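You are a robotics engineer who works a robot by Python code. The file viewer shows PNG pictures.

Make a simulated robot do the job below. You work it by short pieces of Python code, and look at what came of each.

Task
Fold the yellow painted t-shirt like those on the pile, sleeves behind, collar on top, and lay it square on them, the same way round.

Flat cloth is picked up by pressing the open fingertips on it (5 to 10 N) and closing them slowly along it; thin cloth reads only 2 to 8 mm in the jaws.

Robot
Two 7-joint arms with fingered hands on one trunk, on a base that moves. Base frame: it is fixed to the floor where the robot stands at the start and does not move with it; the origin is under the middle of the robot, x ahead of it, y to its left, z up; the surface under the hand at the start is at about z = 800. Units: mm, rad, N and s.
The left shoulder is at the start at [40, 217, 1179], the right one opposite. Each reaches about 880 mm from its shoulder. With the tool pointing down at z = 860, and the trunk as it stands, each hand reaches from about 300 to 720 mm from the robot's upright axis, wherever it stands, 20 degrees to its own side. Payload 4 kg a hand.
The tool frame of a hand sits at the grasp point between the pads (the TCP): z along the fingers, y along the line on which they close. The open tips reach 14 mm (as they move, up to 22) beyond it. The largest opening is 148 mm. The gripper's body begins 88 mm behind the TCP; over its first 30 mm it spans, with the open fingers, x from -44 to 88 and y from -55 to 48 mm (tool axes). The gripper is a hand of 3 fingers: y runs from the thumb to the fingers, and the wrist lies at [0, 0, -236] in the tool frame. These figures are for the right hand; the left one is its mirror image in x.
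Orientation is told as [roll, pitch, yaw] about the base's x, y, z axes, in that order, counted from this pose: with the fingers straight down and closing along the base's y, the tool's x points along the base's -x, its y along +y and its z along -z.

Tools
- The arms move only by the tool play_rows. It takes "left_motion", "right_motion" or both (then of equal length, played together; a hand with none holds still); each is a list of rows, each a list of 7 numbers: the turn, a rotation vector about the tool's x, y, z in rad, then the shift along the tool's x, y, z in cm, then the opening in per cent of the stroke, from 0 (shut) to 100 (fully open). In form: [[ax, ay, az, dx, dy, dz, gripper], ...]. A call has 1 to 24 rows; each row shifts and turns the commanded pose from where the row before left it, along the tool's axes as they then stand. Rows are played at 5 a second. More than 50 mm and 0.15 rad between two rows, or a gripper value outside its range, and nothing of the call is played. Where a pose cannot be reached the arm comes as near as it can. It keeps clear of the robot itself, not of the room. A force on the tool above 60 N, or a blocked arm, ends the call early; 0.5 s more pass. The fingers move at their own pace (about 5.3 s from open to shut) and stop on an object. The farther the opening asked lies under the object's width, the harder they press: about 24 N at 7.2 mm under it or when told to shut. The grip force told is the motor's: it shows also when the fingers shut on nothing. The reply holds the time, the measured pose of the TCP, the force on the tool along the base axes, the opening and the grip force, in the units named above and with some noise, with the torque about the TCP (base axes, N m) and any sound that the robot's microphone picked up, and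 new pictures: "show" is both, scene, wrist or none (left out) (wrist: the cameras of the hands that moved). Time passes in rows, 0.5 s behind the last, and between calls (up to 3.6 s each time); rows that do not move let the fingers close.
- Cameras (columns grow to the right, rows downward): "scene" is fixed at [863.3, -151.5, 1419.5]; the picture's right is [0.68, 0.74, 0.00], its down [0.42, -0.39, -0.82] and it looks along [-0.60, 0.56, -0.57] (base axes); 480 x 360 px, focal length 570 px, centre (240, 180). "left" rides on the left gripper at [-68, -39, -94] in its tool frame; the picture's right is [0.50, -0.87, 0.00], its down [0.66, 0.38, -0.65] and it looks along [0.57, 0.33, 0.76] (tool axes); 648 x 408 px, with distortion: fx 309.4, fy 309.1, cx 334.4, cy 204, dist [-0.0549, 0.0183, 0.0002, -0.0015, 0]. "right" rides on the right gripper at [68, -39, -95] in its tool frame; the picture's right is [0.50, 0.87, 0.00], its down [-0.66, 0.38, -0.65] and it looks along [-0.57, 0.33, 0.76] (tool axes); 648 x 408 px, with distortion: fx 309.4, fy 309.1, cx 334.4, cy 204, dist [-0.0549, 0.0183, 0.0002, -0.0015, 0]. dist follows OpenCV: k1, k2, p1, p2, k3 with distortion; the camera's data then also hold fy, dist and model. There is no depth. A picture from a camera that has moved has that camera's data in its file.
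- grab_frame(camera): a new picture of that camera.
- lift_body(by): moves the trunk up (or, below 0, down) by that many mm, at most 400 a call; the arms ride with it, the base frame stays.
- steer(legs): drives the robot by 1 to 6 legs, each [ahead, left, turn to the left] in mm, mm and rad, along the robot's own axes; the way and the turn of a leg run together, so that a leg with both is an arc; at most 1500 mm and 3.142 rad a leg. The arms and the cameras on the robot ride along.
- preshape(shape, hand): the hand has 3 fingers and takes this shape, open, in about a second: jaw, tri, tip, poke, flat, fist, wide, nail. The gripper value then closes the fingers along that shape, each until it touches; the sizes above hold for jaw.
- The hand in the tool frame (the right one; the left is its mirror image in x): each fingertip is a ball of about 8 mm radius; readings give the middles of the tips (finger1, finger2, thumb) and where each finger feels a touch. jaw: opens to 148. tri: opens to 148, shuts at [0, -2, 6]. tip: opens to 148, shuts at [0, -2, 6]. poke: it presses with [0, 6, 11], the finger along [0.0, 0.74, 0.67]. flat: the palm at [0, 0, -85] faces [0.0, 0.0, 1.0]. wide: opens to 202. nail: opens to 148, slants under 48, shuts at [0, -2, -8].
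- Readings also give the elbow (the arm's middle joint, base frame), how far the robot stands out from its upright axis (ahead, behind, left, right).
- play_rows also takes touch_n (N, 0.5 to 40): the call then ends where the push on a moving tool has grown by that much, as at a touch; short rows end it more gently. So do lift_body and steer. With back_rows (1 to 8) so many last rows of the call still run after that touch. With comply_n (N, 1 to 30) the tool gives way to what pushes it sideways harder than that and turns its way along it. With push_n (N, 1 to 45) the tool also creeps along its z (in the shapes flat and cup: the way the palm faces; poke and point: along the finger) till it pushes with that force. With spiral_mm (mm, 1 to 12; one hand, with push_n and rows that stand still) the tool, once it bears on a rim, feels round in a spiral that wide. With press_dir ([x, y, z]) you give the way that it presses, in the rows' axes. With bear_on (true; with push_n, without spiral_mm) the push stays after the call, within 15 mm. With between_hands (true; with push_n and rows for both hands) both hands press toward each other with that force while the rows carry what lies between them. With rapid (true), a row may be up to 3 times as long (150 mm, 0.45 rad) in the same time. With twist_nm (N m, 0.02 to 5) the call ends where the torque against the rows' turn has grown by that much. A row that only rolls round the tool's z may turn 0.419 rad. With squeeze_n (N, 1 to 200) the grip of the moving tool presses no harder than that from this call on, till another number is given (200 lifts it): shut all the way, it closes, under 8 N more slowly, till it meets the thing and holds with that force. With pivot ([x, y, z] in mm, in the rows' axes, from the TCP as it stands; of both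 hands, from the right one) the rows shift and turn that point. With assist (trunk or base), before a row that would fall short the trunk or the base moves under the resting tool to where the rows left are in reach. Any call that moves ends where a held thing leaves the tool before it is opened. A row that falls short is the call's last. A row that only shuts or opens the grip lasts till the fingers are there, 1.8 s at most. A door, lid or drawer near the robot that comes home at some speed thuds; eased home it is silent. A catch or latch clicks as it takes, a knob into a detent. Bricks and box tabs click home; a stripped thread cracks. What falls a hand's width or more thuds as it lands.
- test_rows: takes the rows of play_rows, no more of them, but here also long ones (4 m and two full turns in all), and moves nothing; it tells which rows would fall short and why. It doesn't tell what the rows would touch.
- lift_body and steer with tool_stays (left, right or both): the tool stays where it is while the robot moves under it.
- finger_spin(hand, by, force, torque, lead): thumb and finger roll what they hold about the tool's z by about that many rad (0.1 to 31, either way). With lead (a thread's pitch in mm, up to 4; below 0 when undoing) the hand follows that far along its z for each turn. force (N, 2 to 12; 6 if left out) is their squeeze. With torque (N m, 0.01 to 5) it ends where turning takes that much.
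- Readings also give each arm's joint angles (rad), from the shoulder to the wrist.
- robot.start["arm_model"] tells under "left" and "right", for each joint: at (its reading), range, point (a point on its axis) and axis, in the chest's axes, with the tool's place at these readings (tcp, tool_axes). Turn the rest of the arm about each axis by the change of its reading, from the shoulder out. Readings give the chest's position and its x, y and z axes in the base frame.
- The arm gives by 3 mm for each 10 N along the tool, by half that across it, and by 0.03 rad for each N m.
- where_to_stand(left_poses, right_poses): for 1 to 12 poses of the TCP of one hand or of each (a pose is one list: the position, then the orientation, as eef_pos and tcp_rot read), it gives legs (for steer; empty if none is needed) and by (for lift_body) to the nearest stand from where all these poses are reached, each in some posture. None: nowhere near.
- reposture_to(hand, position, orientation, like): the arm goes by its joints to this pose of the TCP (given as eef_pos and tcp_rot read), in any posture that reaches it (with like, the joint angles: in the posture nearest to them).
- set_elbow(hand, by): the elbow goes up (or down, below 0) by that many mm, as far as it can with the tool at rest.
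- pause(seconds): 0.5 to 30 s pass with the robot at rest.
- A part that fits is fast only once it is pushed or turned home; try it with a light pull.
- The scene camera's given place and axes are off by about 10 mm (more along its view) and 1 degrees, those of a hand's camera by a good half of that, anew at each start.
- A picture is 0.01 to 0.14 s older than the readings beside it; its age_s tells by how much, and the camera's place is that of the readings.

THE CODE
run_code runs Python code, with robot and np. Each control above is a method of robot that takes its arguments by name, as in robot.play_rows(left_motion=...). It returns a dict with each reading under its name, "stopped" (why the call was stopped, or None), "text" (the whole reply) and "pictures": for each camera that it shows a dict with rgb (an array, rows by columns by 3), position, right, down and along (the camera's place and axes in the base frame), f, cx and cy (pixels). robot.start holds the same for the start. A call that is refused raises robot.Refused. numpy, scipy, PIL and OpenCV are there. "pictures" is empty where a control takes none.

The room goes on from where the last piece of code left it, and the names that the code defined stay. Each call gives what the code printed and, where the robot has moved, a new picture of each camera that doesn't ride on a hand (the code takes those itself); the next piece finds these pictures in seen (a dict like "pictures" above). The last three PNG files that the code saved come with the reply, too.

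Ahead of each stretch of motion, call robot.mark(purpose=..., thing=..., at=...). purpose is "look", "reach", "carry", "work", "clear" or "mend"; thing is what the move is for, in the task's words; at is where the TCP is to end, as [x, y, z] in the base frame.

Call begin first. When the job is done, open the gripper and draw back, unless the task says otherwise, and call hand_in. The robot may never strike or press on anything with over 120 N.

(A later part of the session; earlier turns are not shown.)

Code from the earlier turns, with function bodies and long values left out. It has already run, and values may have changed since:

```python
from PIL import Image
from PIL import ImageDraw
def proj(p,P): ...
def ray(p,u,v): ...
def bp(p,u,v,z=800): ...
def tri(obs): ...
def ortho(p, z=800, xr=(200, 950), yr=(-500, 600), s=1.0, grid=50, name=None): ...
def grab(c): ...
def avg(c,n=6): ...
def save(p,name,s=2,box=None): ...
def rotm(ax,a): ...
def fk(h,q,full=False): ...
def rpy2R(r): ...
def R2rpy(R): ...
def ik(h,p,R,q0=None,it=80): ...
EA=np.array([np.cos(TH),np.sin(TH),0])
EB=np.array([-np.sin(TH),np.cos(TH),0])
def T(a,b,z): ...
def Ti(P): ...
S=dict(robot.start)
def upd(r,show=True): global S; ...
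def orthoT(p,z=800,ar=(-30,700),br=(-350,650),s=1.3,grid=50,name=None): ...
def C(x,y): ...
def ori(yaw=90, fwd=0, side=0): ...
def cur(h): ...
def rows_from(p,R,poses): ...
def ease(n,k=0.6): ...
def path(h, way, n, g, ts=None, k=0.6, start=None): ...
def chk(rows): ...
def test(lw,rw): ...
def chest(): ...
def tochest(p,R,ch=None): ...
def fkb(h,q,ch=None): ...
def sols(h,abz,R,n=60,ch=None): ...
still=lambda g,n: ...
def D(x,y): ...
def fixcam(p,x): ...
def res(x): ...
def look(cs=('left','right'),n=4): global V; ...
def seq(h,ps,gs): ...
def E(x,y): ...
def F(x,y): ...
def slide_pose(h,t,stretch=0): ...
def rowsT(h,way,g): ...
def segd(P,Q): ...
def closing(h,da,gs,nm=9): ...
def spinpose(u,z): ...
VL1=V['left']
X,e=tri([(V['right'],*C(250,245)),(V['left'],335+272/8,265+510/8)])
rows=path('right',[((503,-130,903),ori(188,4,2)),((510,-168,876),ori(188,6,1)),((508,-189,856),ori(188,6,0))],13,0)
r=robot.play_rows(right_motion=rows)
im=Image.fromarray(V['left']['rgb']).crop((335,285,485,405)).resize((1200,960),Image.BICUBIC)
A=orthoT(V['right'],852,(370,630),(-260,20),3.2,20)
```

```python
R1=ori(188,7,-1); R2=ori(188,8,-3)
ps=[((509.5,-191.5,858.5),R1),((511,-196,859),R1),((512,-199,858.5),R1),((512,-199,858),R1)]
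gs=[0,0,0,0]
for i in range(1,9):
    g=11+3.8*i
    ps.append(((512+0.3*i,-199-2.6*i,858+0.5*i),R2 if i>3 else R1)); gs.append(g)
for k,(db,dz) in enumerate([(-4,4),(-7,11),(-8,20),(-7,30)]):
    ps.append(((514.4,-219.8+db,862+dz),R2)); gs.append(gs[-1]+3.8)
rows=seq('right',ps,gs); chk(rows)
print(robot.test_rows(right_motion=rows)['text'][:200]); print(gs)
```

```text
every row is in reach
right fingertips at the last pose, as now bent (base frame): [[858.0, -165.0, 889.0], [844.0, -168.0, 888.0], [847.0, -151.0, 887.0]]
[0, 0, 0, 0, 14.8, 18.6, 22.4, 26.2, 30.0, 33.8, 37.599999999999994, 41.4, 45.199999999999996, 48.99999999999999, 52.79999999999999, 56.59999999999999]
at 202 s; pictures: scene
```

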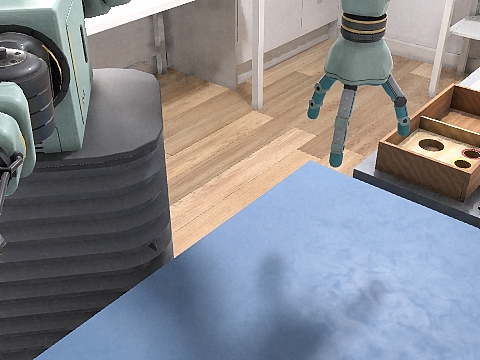

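```python
print('wall',[np.round(Ti(bp(V['right'],*C(u,v),800))) for u,v in [(708,672),(878,546),(1030,430),(1290,230)]])
def virt(p,R,h='right'):
    p0,R0_=cur(h); v=dict(V[h]); M=R@R0_.T
    v['position']=p+M@(V[h]['position']-p0)
    for k in ['right','down','along']: v[k]=M@V[h][k]
    return v
cor=[(403,-45,845),(575,-25,845),(595,-205,845),(425,-228,845),(485,-15,845),(510,-218,850)]
sh=np.array([-83,56,1123.])
def elb(p,R):
    w=Ti(p-236*R[:,2]); d=np.linalg.norm(w-sh); x=(d*d+367**2-283**2)/2/d; h=np.sqrt(max(0,367**2-x*x)); u=(w-sh)/d; n=np.array([u[1],-u[0],0]); n/=np.linalg.norm(n)
    return np.round(sh+u*x+n*h),round(d)
print(elb(*cur('right')))
for p,o in [((530,-110,960),(188,20,0)),((520,-100,990),(188,18,4)),((510,-100,1000),(188,15,6)),((515,-90,1000),(188,15,0)),((520,-100,1010),(188,18,0))]:
    R=ori(*o); v=virt(T(*p),R); print(p,o,elb(T(*p),R),np.round(2*proj(v,np.array([T(*c) for c in cor]))).astype(int).tolist())
```

```text
wall [array([ 353., -341.,  800.]), array([ 463., -341.,  800.]), array([ 537., -341.,  800.]), array([ 631., -341.,  800.])]
(array([ 202., -175., 1105.]), 619)
(530, -110, 960) (188, 20, 0) (array([ 181., -197., 1157.]), 561) [[273, 440], [447, -24], [879, 251], [683, 572], [284, 209], [780, 431]]
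(520, -100, 990) (188, 18, 4) (array([ 178., -196., 1176.]), 565) [[362, 393], [533, -4], [905, 243], [715, 536], [386, 191], [809, 407]]
(510, -100, 1000) (188, 15, 6) (array([ 178., -195., 1184.]), 571) [[402, 352], [575, -34], [938, 219], [737, 507], [430, 156], [834, 381]]
(515, -90, 1000) (188, 15, 0) (array([ 190., -182., 1184.]), 566) [[384, 361], [549, -36], [910, 212], [722, 492], [405, 163], [814, 370]]
(520, -100, 1010) (188, 18, 0) (array([ 182., -189., 1188.]), 564) [[352, 369], [507, -16], [863, 217], [691, 497], [370, 174], [776, 373]]
at 202 s; pictures: none, as the robot has not moved
```

```python
pv,ov=(538,-95,1005),(188,21,8)
R=ori(*ov); v=virt(T(*pv),R); print(elb(T(*pv),R),np.round(2*proj(v,np.array([T(*c) for c in cor]))).astype(int).tolist())
robot.mark(purpose='carry',thing='folded yellow t-shirt onto the pile',at=list(T(512,-199,858)))
rows=seq('right',ps[:4],gs[:4]); chk(rows)
r=robot.play_rows(right_motion=rows); upd(r)
robot.mark(purpose='clear',thing='folded yellow t-shirt on the pile',at=list(T(*pv)))
rows=seq('right',ps[4:12],gs[4:12])
st=(T(*ps[11][0]),ps[11][1])
rows2=path('right',[((515,-226,880),ori(188,9,-3)),((522,-190,945),ori(188,14,1)),(pv,R)],16,list(np.minimum(100,45+4.2*np.arange(16))),ts=[0,0.17,0.55,1],k=0.4,start=st)
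rows=rows+rows2; rows[-1][6]=100; chk(rows)
t=robot.test_rows(right_motion=rows); print(t['text'][:60])
if t['text'].startswith('every'):
    r=robot.play_rows(right_motion=rows); upd(r); print(Ti(np.array(S['right_elbow'])))
    look(('left','right'),6)
    A=orthoT(V['right'],850,(370,630),(-260,20),3.2,20); A.save('o.png')
```

```text
(array([ 181., -192., 1181.]), 576) [[374, 442], [537, 93], [880, 307], [705, 584], [403, 260], [792, 460]]
t 202.8 stopped None base [20.5, 138.4, 0.974] chest z 1123.3
  left abz [171.8 453.9 999.6] rpy [1.00e-01 0.00e+00 1.44e+02] F [0.0, 0.1, -0.3] w 146.2 gf 0.1 elbow [148.0, 515.0, 1210.0]
  right abz [ 511.7 -198.9  857.7] rpy [   1.7    7.  -164.8] F [0.1, 1.0, 1.5] w 16.4 gf 23.9 elbow [531.0, -153.0, 1122.0]
every row is in reach
right fingertips at the last pose, as 
t 208.1 stopped None base [20.4, 138.5, 0.974] chest z 1122.6
  left abz [171.9 454.  999.5] rpy [ 1.00e-01 -1.00e-01  1.44e+02] F [0.0, 1.0, -0.7] w 146.2 gf 0.1 elbow [148.0, 515.0, 1209.0]
  right abz [ 538.3  -93.4 1004.5] rpy [  -4.8   21.8 -166.2] F [0.3, -0.7, 0.7] w 147.0 gf 0.1 elbow [526.0, -161.0, 1131.0]
[ 192.81607537 -185.84660632 1131.        ]
at 208 s; pictures: scene, left.png, right.png, o.png
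```

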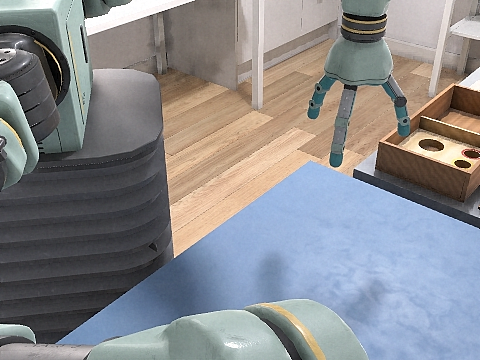

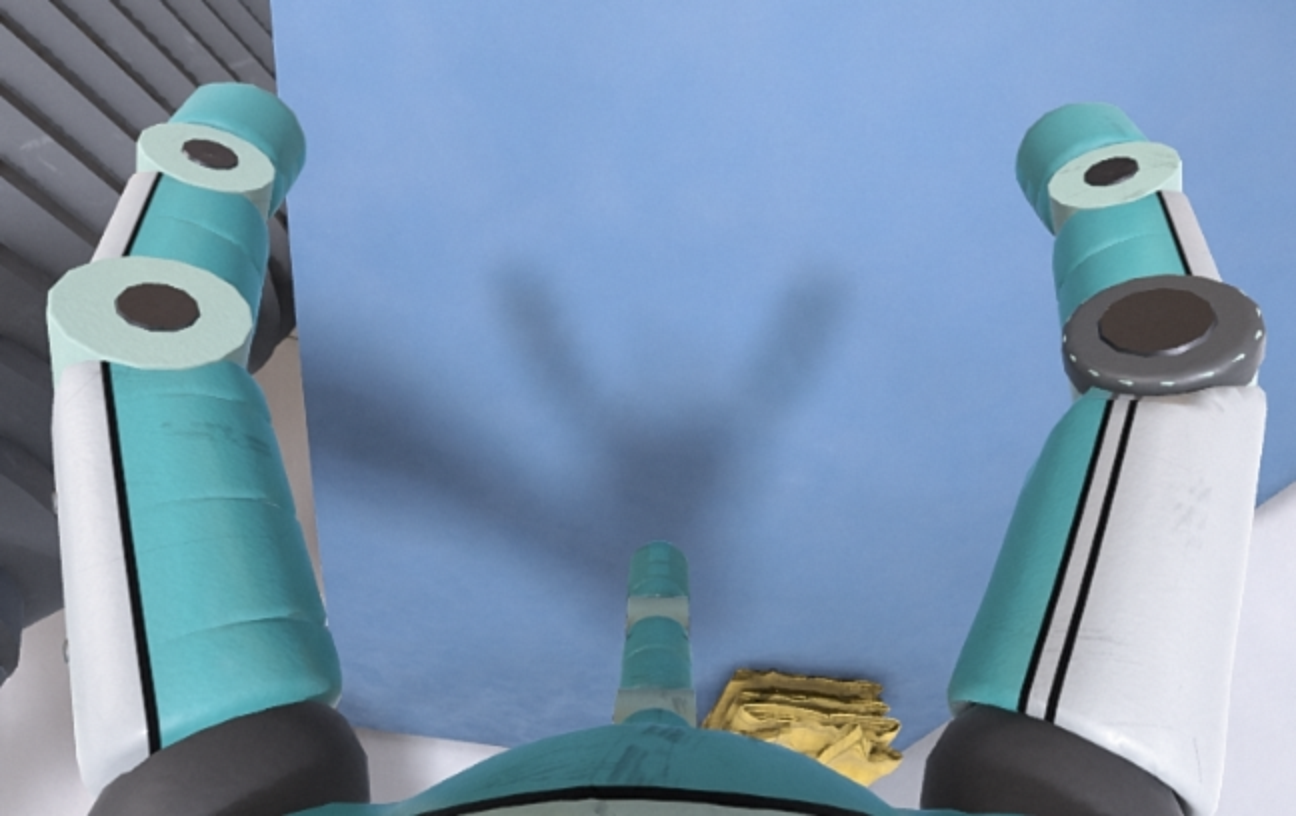

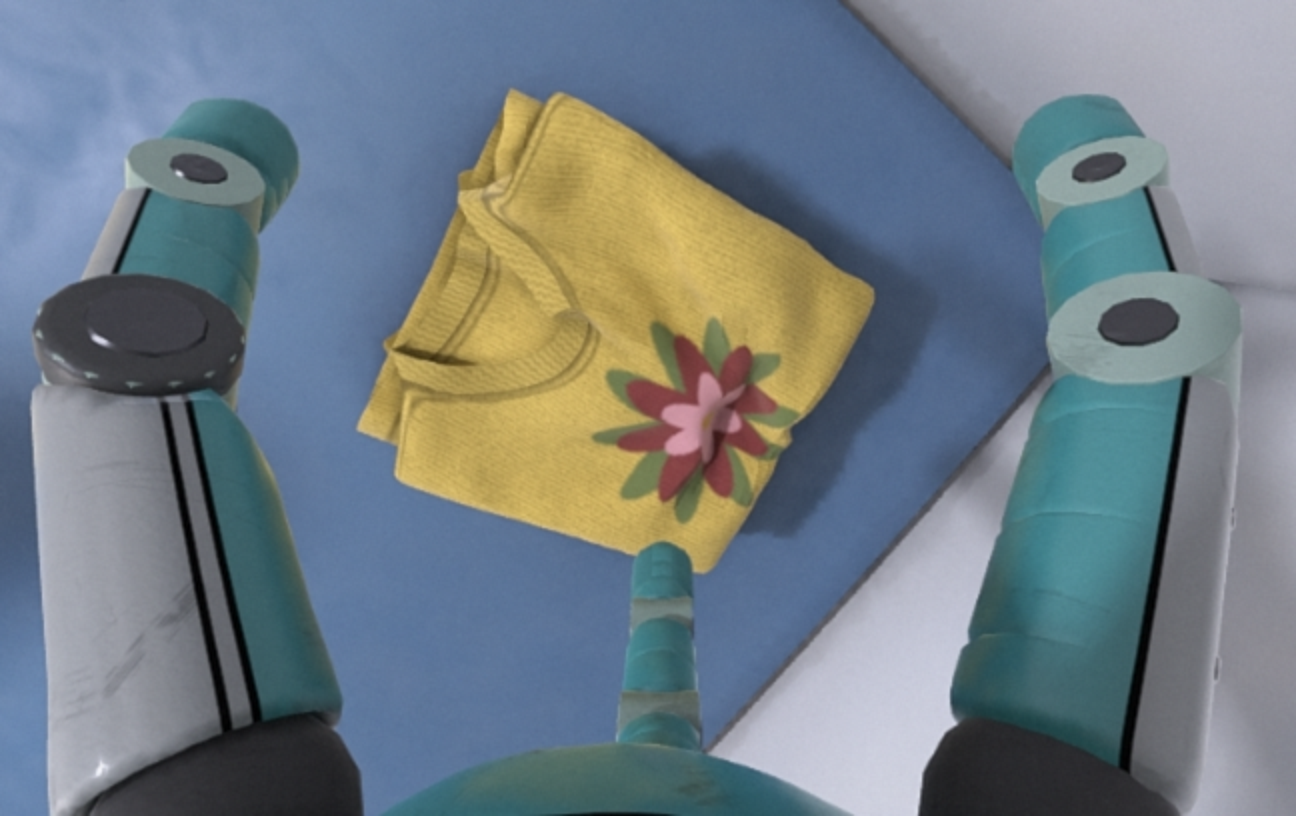

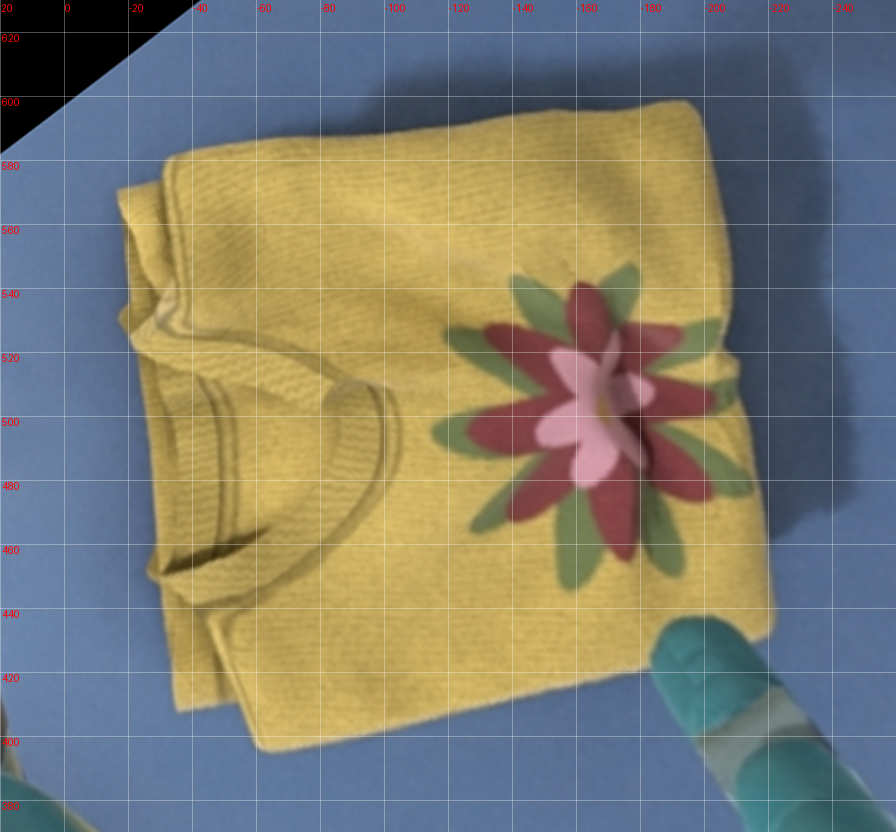

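```python
look((),12)
VF=V['right']
im=Image.fromarray(V['right']['rgb']).crop((165,30,485,300)).resize((1280,1080),Image.BICUBIC); im.save('o.png')
im=Image.fromarray(V['left']['rgb']).crop((340,320,470,405)).resize((1300,850),Image.BICUBIC); im.save('o2.png')
# light direction from an earlier fingertip shadow
v=virt(T(248.5,71.2,849.5),ori(0,0,-22))
tip=T(248.5,71.2,849.5)+ori(0,0,-22)@np.array([45,26,6.]); s=bp(v,*C(790,140),800); L=(s-tip); L/=-L[2]; print('light per mm',np.round(Ti(tip),1),np.round(Ti(s),1),L@EA,L@EB)
for nm,(u,v_),(us,vs) in [('far fold',(873,292),(935,300)),('mid',(790,432),(860,445)),('near',(715,560),(790,535))]:
    print(nm,np.round(Ti(bp(VF,*C(us,vs),800))),[np.round(Ti(bp(VF,*C(u,v_),z))).tolist() for z in (845,860,875)])
```

```text
light per mm [203.5  93.1 834.2] [208.5  64.6 800. ] 0.14704897513649204 -0.8326954290964428
far fold [ 623. -252.  800.] [[598.0, -197.0, 845.0], [596.0, -190.0, 860.0], [594.0, -183.0, 875.0]]
mid [ 532. -275.  800.] [[520.0, -209.0, 845.0], [522.0, -202.0, 860.0], [524.0, -194.0, 875.0]]
near [ 460. -278.  800.] [[439.0, -223.0, 845.0], [446.0, -214.0, 860.0], [452.0, -206.0, 875.0]]
at 208 s; pictures: o.png, o2.png
```

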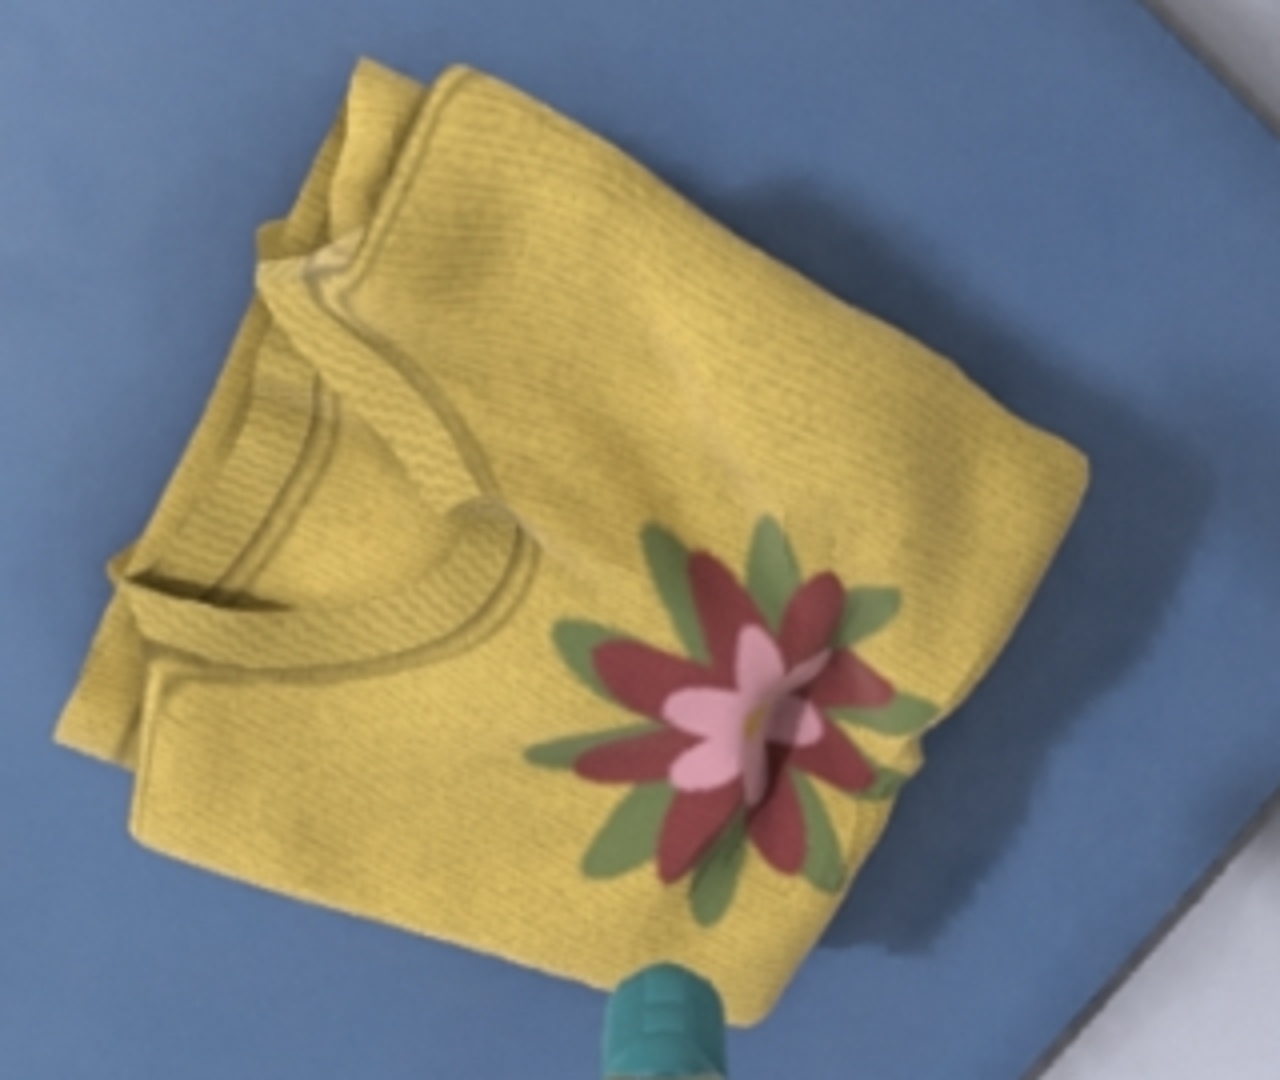

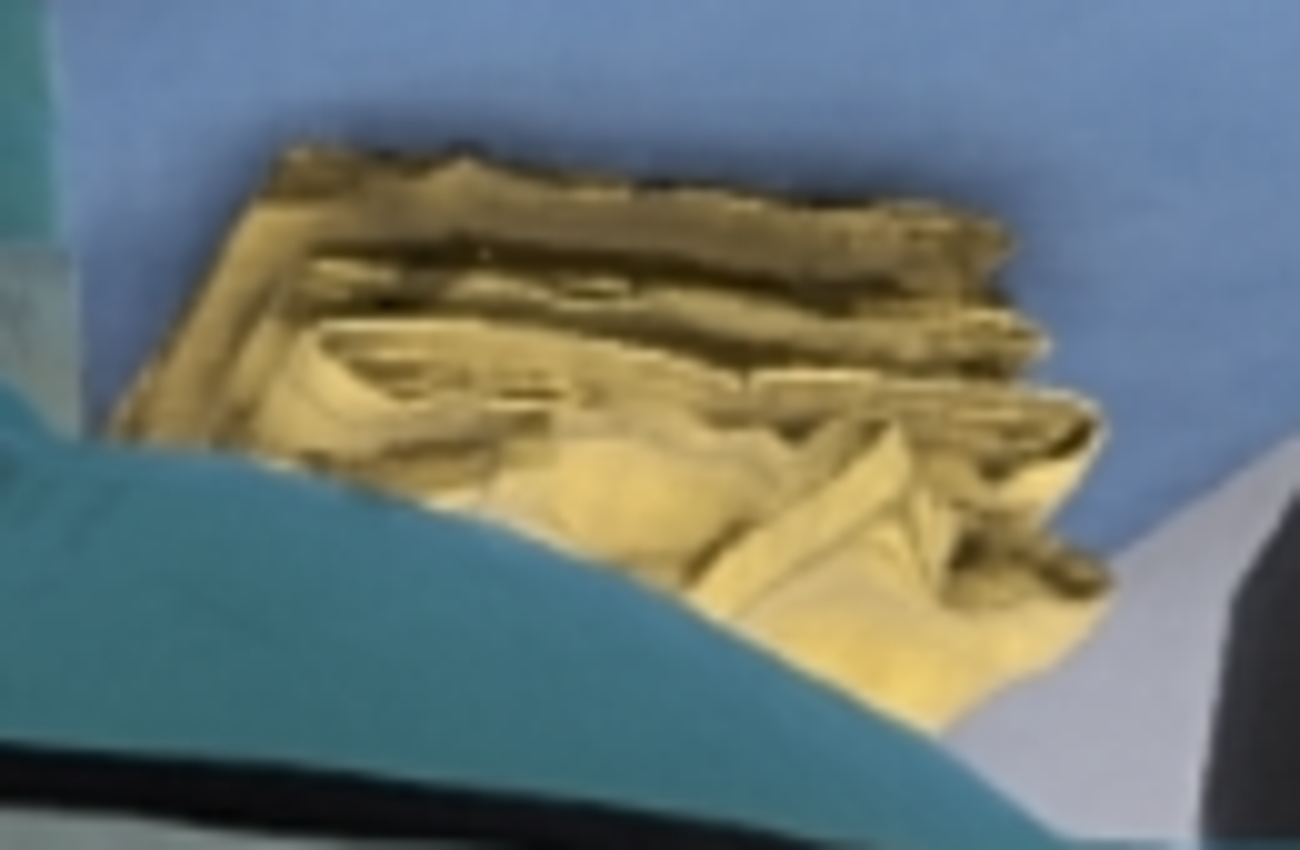

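```python
for nm,(ur,vr),(ul,vl) in [('far shoulder',(460,70),(1108,585)),('far hem',(362,60),(1100,410)),('far tip',(258,265),(897,425)),('near hem',(57,737),(318,325)),('neck kink',(455,510),(695,595)),('far neck/shoulder',(345,290),(935,590))]:
    X,e=tri([(VF,165+ur/4,30+vr/4),(V['left'],340+ul/10,320+vl/10)]); print(nm,np.round(Ti(X)),e)
```

```text
far shoulder [576. -37. 868.] [array([0.1, 4.7]), array([ 1.6, -0. ])]
far hem [569. -17. 842.] [array([0.1, 3.3]), array([ 1.2, -0. ])]
far tip [523. -21. 848.] [array([0.1, 2.8]), array([ 1.1, -0.2])]
near hem [402. -34. 838.] [array([-0. ,  0.3]), array([ 0.1, -0.1])]
neck kink [505. -82. 861.] [array([-0.,  2.]), array([ 0.8, -0.3])]
far neck/shoulder [533. -40. 873.] [array([-0., -0.]), array([-0., -0.])]
at 208 s; pictures: none, as the robot has not moved
```

```python
robot.mark(purpose='work',thing='pat the folded yellow t-shirt flat on the pile',at=list(T(500,-111,857)))
Rq=ori(136)
rows=path('right',[((501,-111,905),Rq),((500,-111,866),Rq)],15,100,ts=[0,0.72,1],k=0.5); chk(rows)
t=robot.test_rows(right_motion=rows); print(t['text'][:30])
r=robot.play_rows(right_motion=rows); upd(r)
r=robot.play_rows(right_motion=still(100,11),push_n=6); upd(r); print(Ti(np.array(S['right_elbow'])),r['right_ft_torque'])
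look(('left','right'),4)
```

```text
every row is in reach
right fi
t 211.7 stopped None base [20.4, 138.5, 0.974] chest z 1122.7
  left abz [171.8 453.9 999.6] rpy [ 1.00e-01 -1.00e-01  1.44e+02] F [0.1, 0.5, -0.4] w 146.2 gf 0.0 elbow [148.0, 515.0, 1210.0]
  right abz [ 500.7 -111.2  865.7] rpy [-1.000e-01  1.000e-01  1.432e+02] F [0.3, -0.4, 1.8] w 147.0 gf 0.0 elbow [548.0, -126.0, 1121.0]
t 214.1 stopped None base [20.5, 138.5, 0.974] chest z 1122.7
  left abz [171.7 453.8 999.7] rpy [1.00e-01 0.00e+00 1.44e+02] F [-0.3, 0.7, -0.4] w 146.2 gf 0.1 elbow [148.0, 515.0, 1209.0]
  right abz [ 500.5 -110.9  861.3] rpy [ -0.3   0.  143.2] F [-0.2, -0.2, 4.6] w 147.6 gf 0.0 elbow [548.0, -125.0, 1120.0]
[ 219.03366736 -152.79153303 1120.        ] [0.13, -0.09, 0.04]
at 214 s; pictures: scene, left.png, right.png
```

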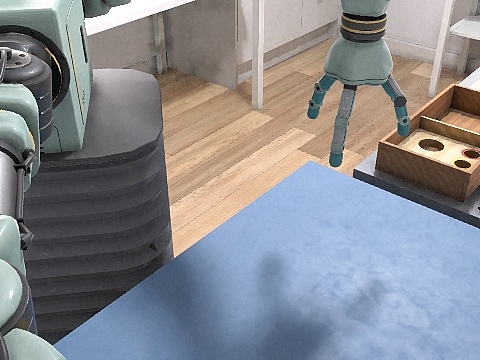

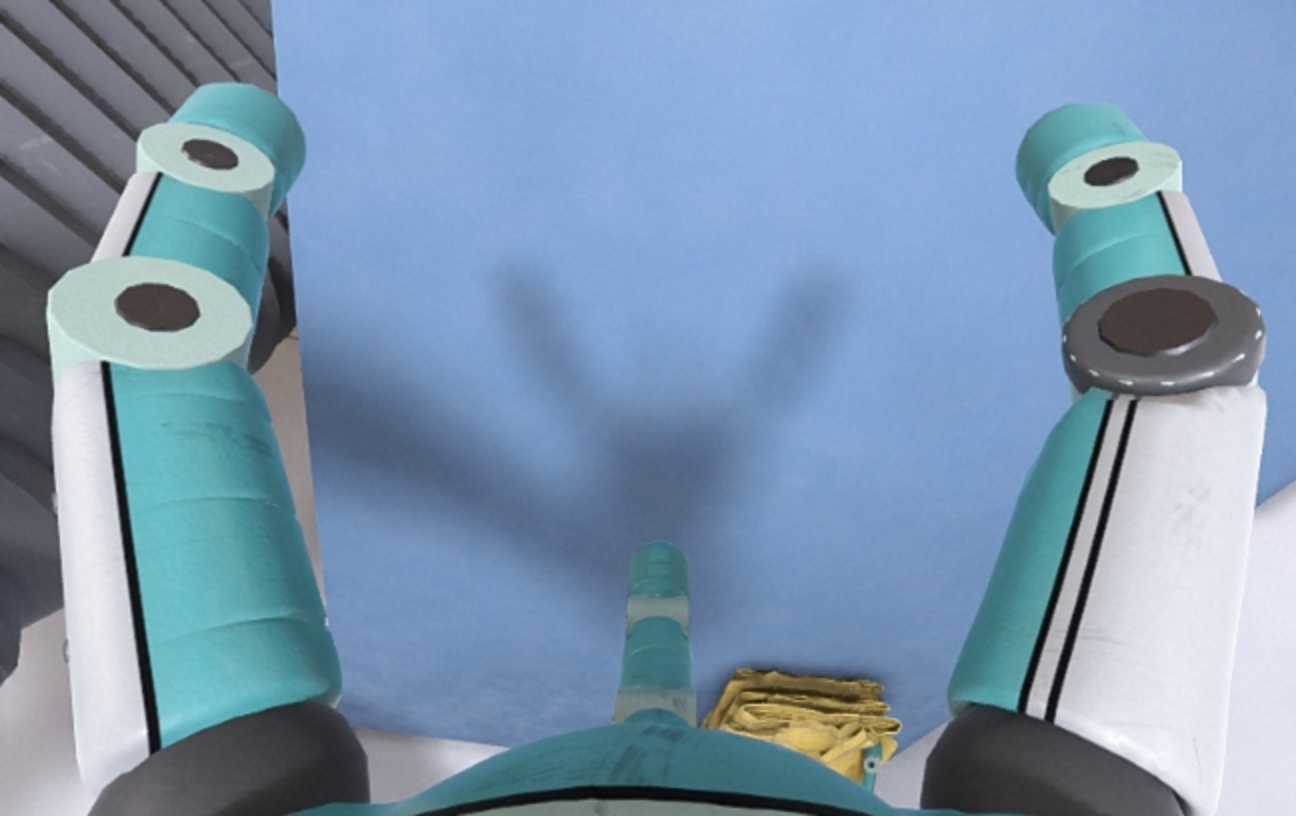

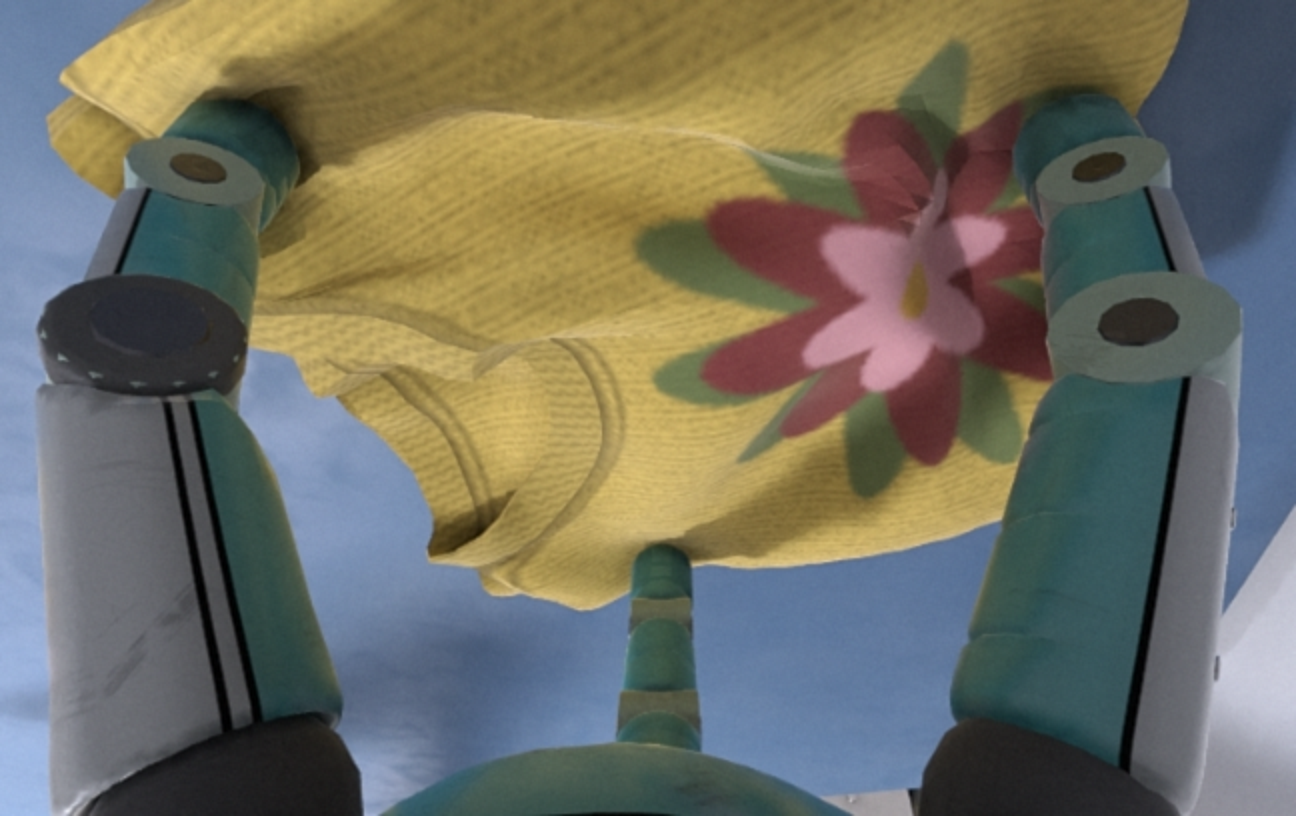

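```python
for p,o in [((520,-90,1010),(136,22,0)),((510,-80,1020),(136,22,-6)),((500,-60,1030),(136,22,-12)),((490,-70,1030),(136,22,-10))]:
    R=ori(*o); v=virt(T(*p),R); print(p,o,elb(T(*p),R),np.round(2*proj(v,np.array([T(*c) for c in cor]))).astype(int).tolist())
```

```text
(520, -90, 1010) (136, 22, 0) (array([ 174., -199., 1186.]), 545) [[662, 506], [530, 177], [938, 18], [1024, 402], [564, 370], [994, 226]]
(510, -80, 1020) (136, 22, -6) (array([ 178., -193., 1191.]), 530) [[649, 487], [508, 162], [894, 7], [987, 366], [547, 355], [954, 199]]
(500, -60, 1030) (136, 22, -12) (array([ 189., -179., 1196.]), 514) [[650, 465], [505, 143], [869, -6], [964, 330], [547, 336], [929, 173]]
(490, -70, 1030) (136, 22, -10) (array([ 176., -193., 1197.]), 508) [[637, 449], [491, 122], [863, -31], [961, 318], [533, 317], [924, 155]]
at 214 s; pictures: none, as the robot has not moved
```

```python
best=None
cP=np.array([T(*c) for c in cor])
for a_ in (500,520,540):
  for b_ in (-60,-80,-100):
    for f_ in (24,28,32):
      for s2 in (-16,-10,-4):
        p=(a_,b_,1015);o=(136,f_,s2);R=ori(*o); e,d=elb(T(*p),R)
        if e[1]<-205: continue
        uv=2*proj(virt(T(*p),R),cP)
        m=min(uv[:,1].min(),545-uv[:,1].max(),uv[:,0].min()-330,985-uv[:,0].max())
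        if best is None or m>best[0]: best=(m,p,o,e)
print(best)
_,pv,ov,_e=best
robot.mark(purpose='clear',thing='folded yellow t-shirt on the pile',at=list(T(*pv)))
rows=path('right',[((500,-111,900),ori(136)),(pv,ori(*ov))],13,100,ts=[0,0.27,1],k=0.5); chk(rows)
t=robot.test_rows(right_motion=rows); print(t['text'][:30])
if t['text'].startswith('every'):
    r=robot.play_rows(right_motion=rows); upd(r); print(Ti(np.array(S['right_elbow'])))
    look(('right',),10)
    A=orthoT(V['right'],855,(370,630),(-260,20),3.2,20)
    d_=ImageDraw.Draw(A); pl=[(403,-44),(403,-59),(431,-224),(510,-216),(592,-198),(578,-38),(570,-24),(527,-16),(437,-28),(403,-44)]
    d_.line([((20-b)*3.2,(630-a)*3.2) for a,b in pl],fill=(255,0,0),width=2); A.save('o.png')
    im=Image.fromarray(V['left']['rgb']).crop((340,320,470,405)).resize((1300,850),Image.BICUBIC); im.save('o2.png')
```

```text
(np.float64(23.59176402738808), (500, -100, 1015), (136, 24, -16), array([ 176., -197., 1183.]))
every row is in reach
right fi
t 217.3 stopped None base [20.4, 138.5, 0.974] chest z 1122.6
  left abz [172.  453.8 999.6] rpy [ 1.00e-01 -1.00e-01  1.44e+02] F [-0.1, 0.6, -0.4] w 146.2 gf 0.0 elbow [148.0, 515.0, 1209.0]
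  right abz [ 500.2 -100.  1014.2] rpy [ -5.3  28.4 141.7] F [1.1, 1.1, 0.4] w 147.6 gf 0.1 elbow [520.0, -168.0, 1136.0]
[ 186.00878892 -192.0643914  1136.        ]
at 217 s; pictures: scene, right.png, o.png, o2.png
```

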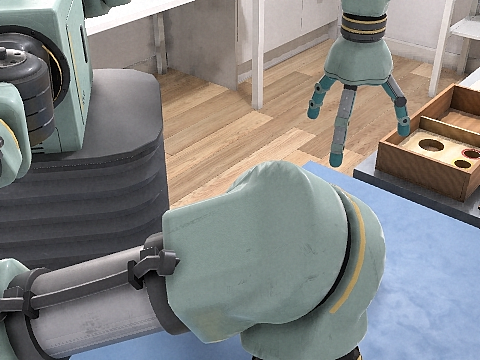

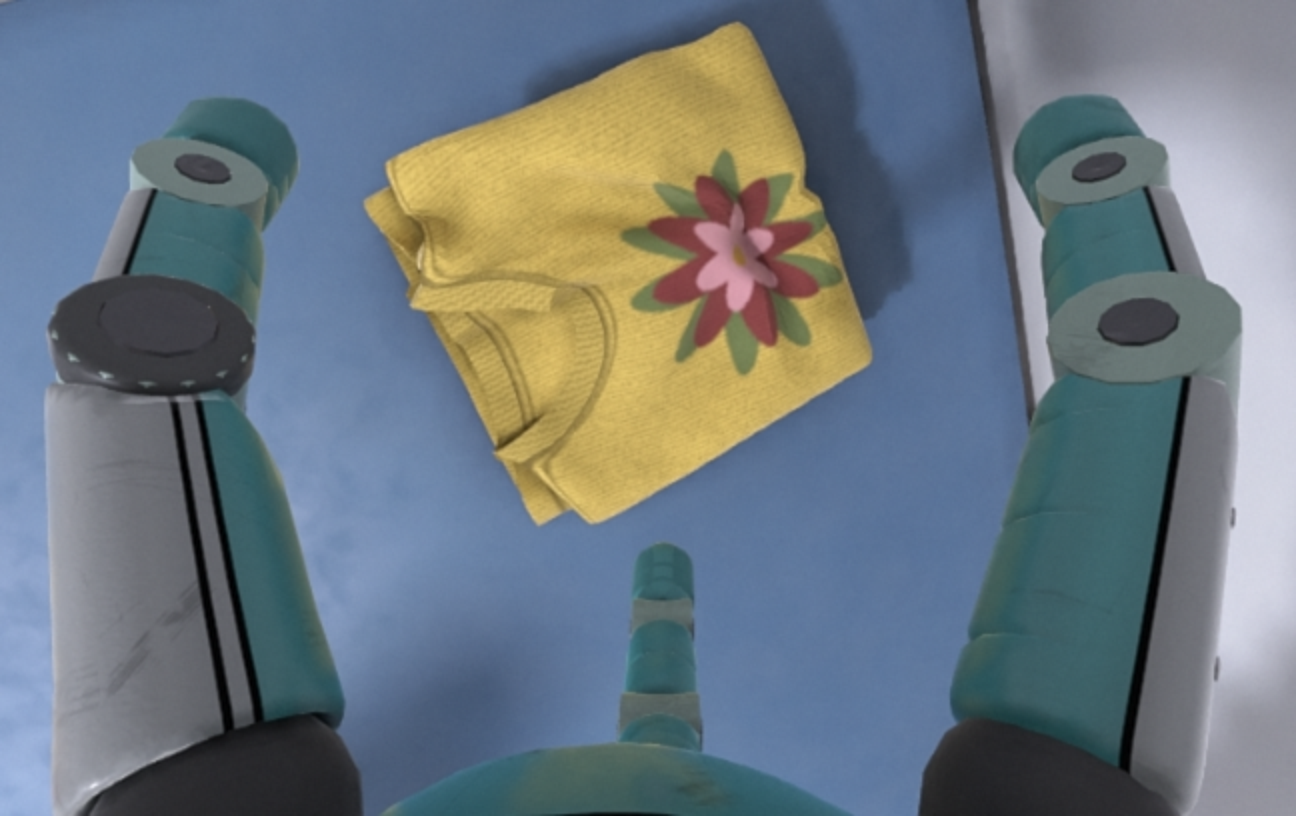

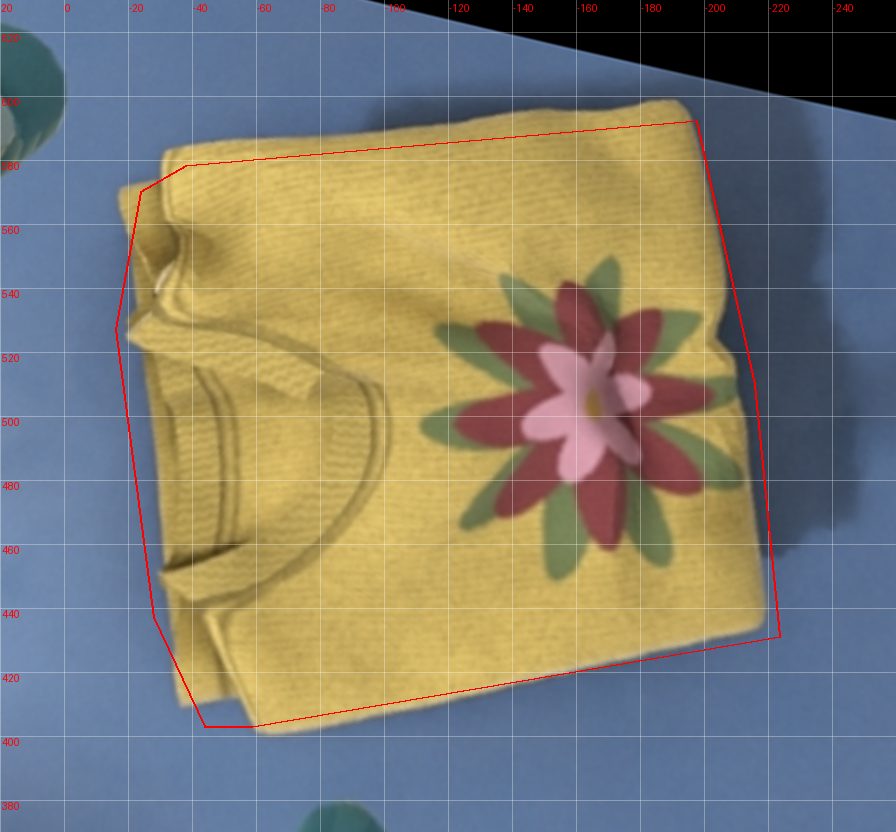

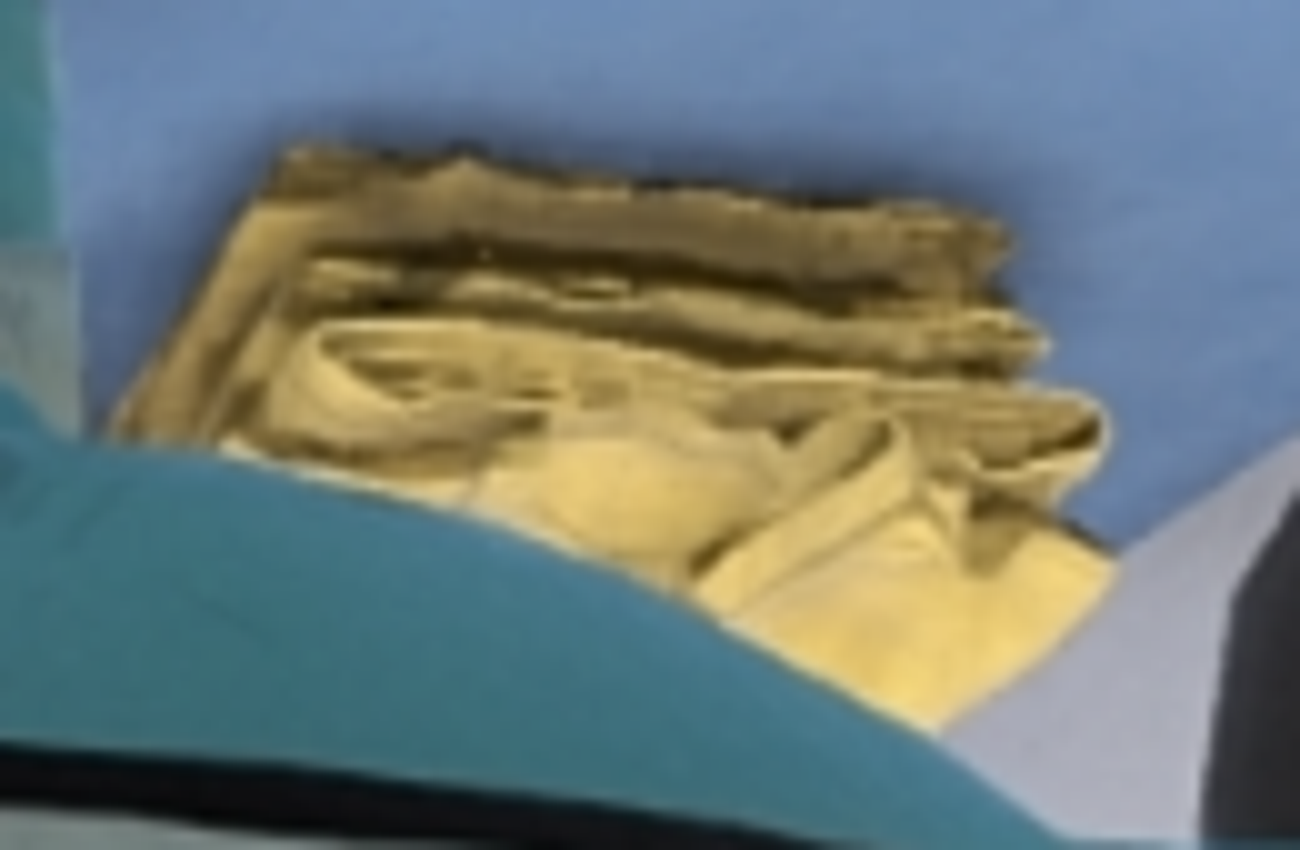

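```python
pv=(375,45,1025)
robot.mark(purpose='clear',thing='folded yellow t-shirt on the pile',at=list(T(*pv)))
rows=path('right',[(pv,ori(150,22,-14))],9,100); chk(rows)
t=robot.test_rows(right_motion=rows); print(t['text'][:30])
if t['text'].startswith('every'):
    r=robot.play_rows(right_motion=rows); upd(r); print(Ti(np.array(S['right_elbow'])))
    look(('left','right'),6)
```

```text
every row is in reach
right fi
t 220.4 stopped None base [20.4, 138.5, 0.974] chest z 1122.6
  left abz [171.9 453.7 999.6] rpy [ 1.00e-01 -1.00e-01  1.44e+02] F [0.1, 0.6, -0.4] w 146.2 gf 0.0 elbow [148.0, 515.0, 1210.0]
  right abz [ 374.1   45.4 1024.9] rpy [  0.8  26.2 157. ] F [1.5, 0.9, 1.2] w 147.6 gf 0.0 elbow [540.0, -135.0, 1166.0]
[ 209.87615371 -161.74362462 1166.        ]
at 220 s; pictures: scene, left.png, right.png
```

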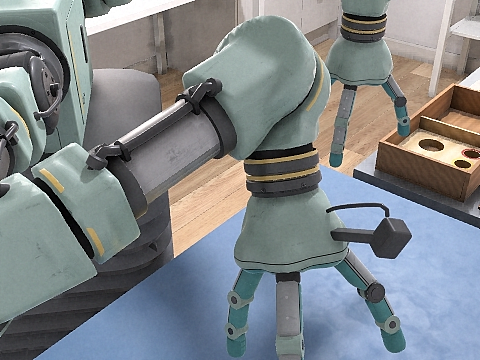

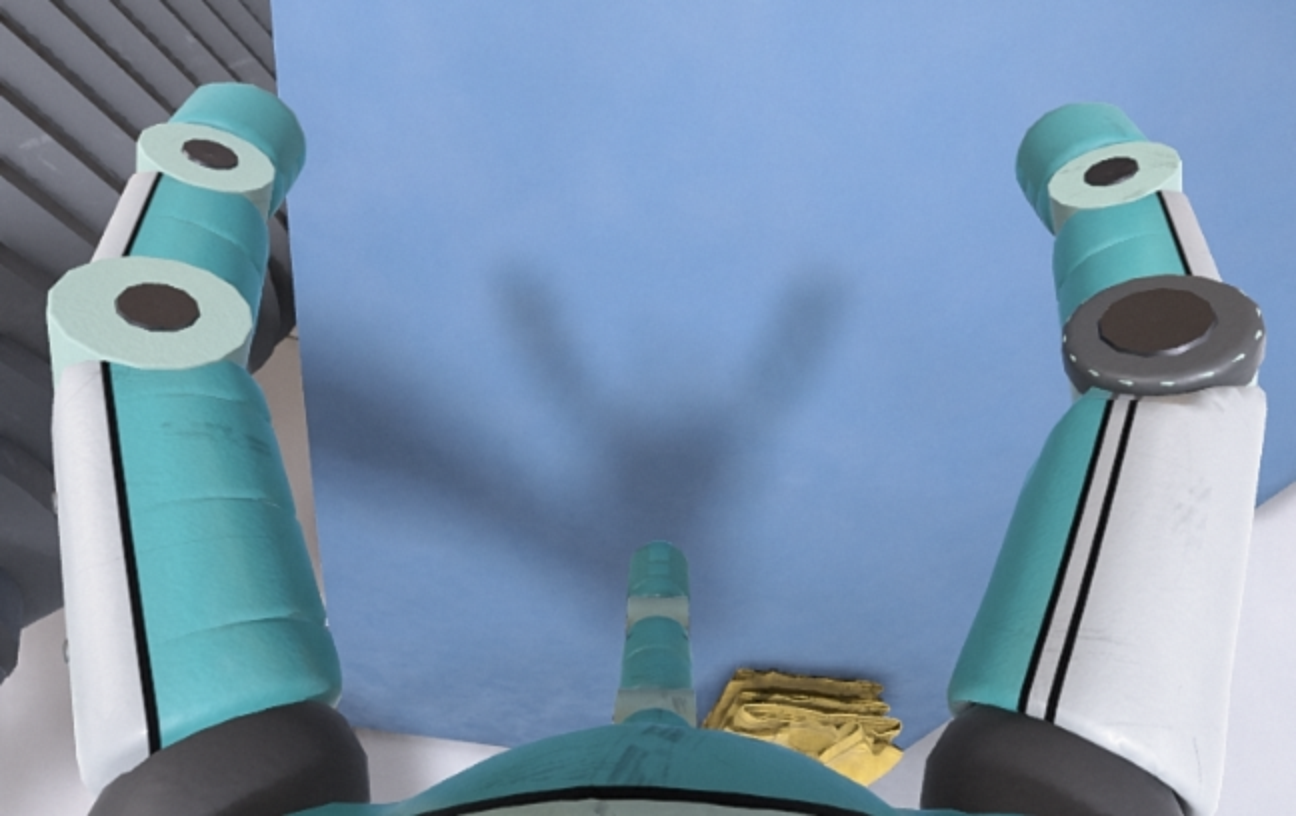

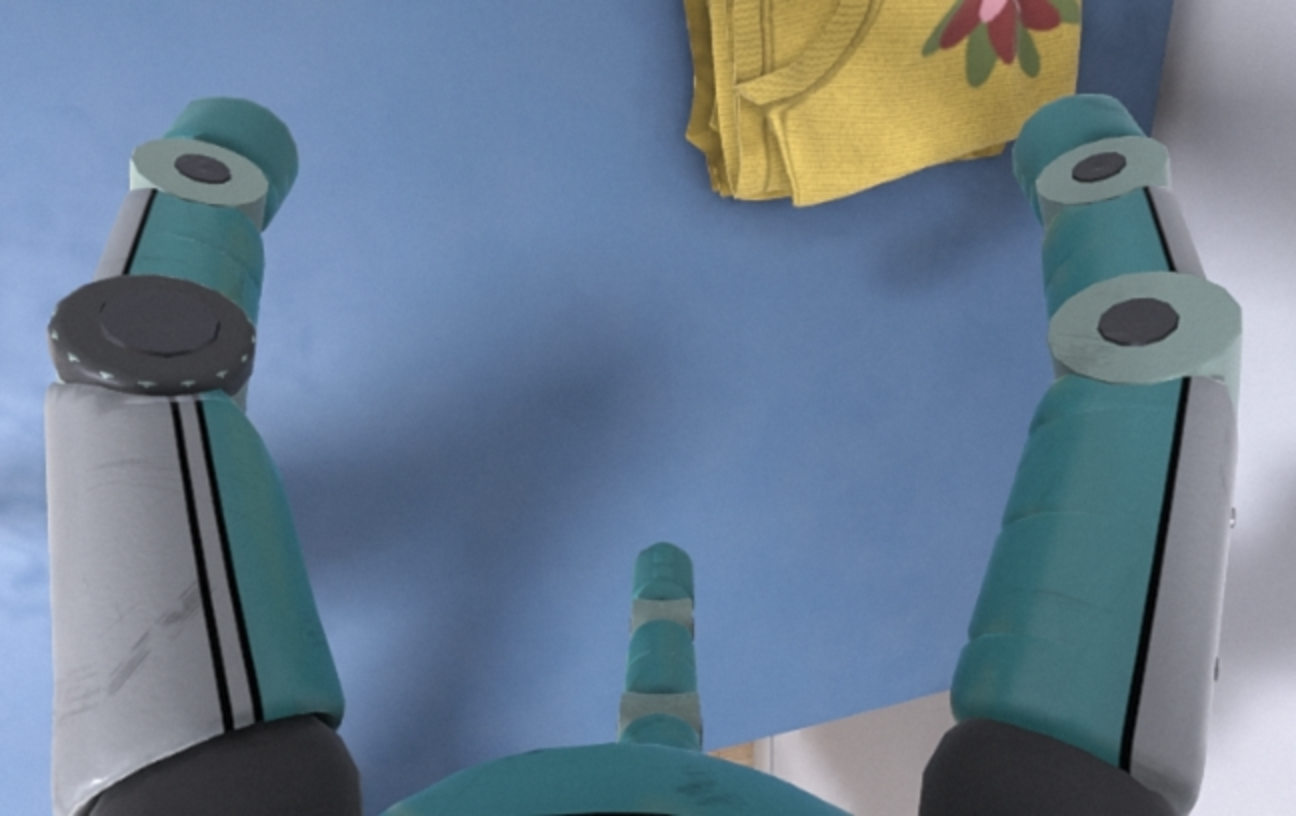

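Request:
hand_in()

```text
Handed in.
```

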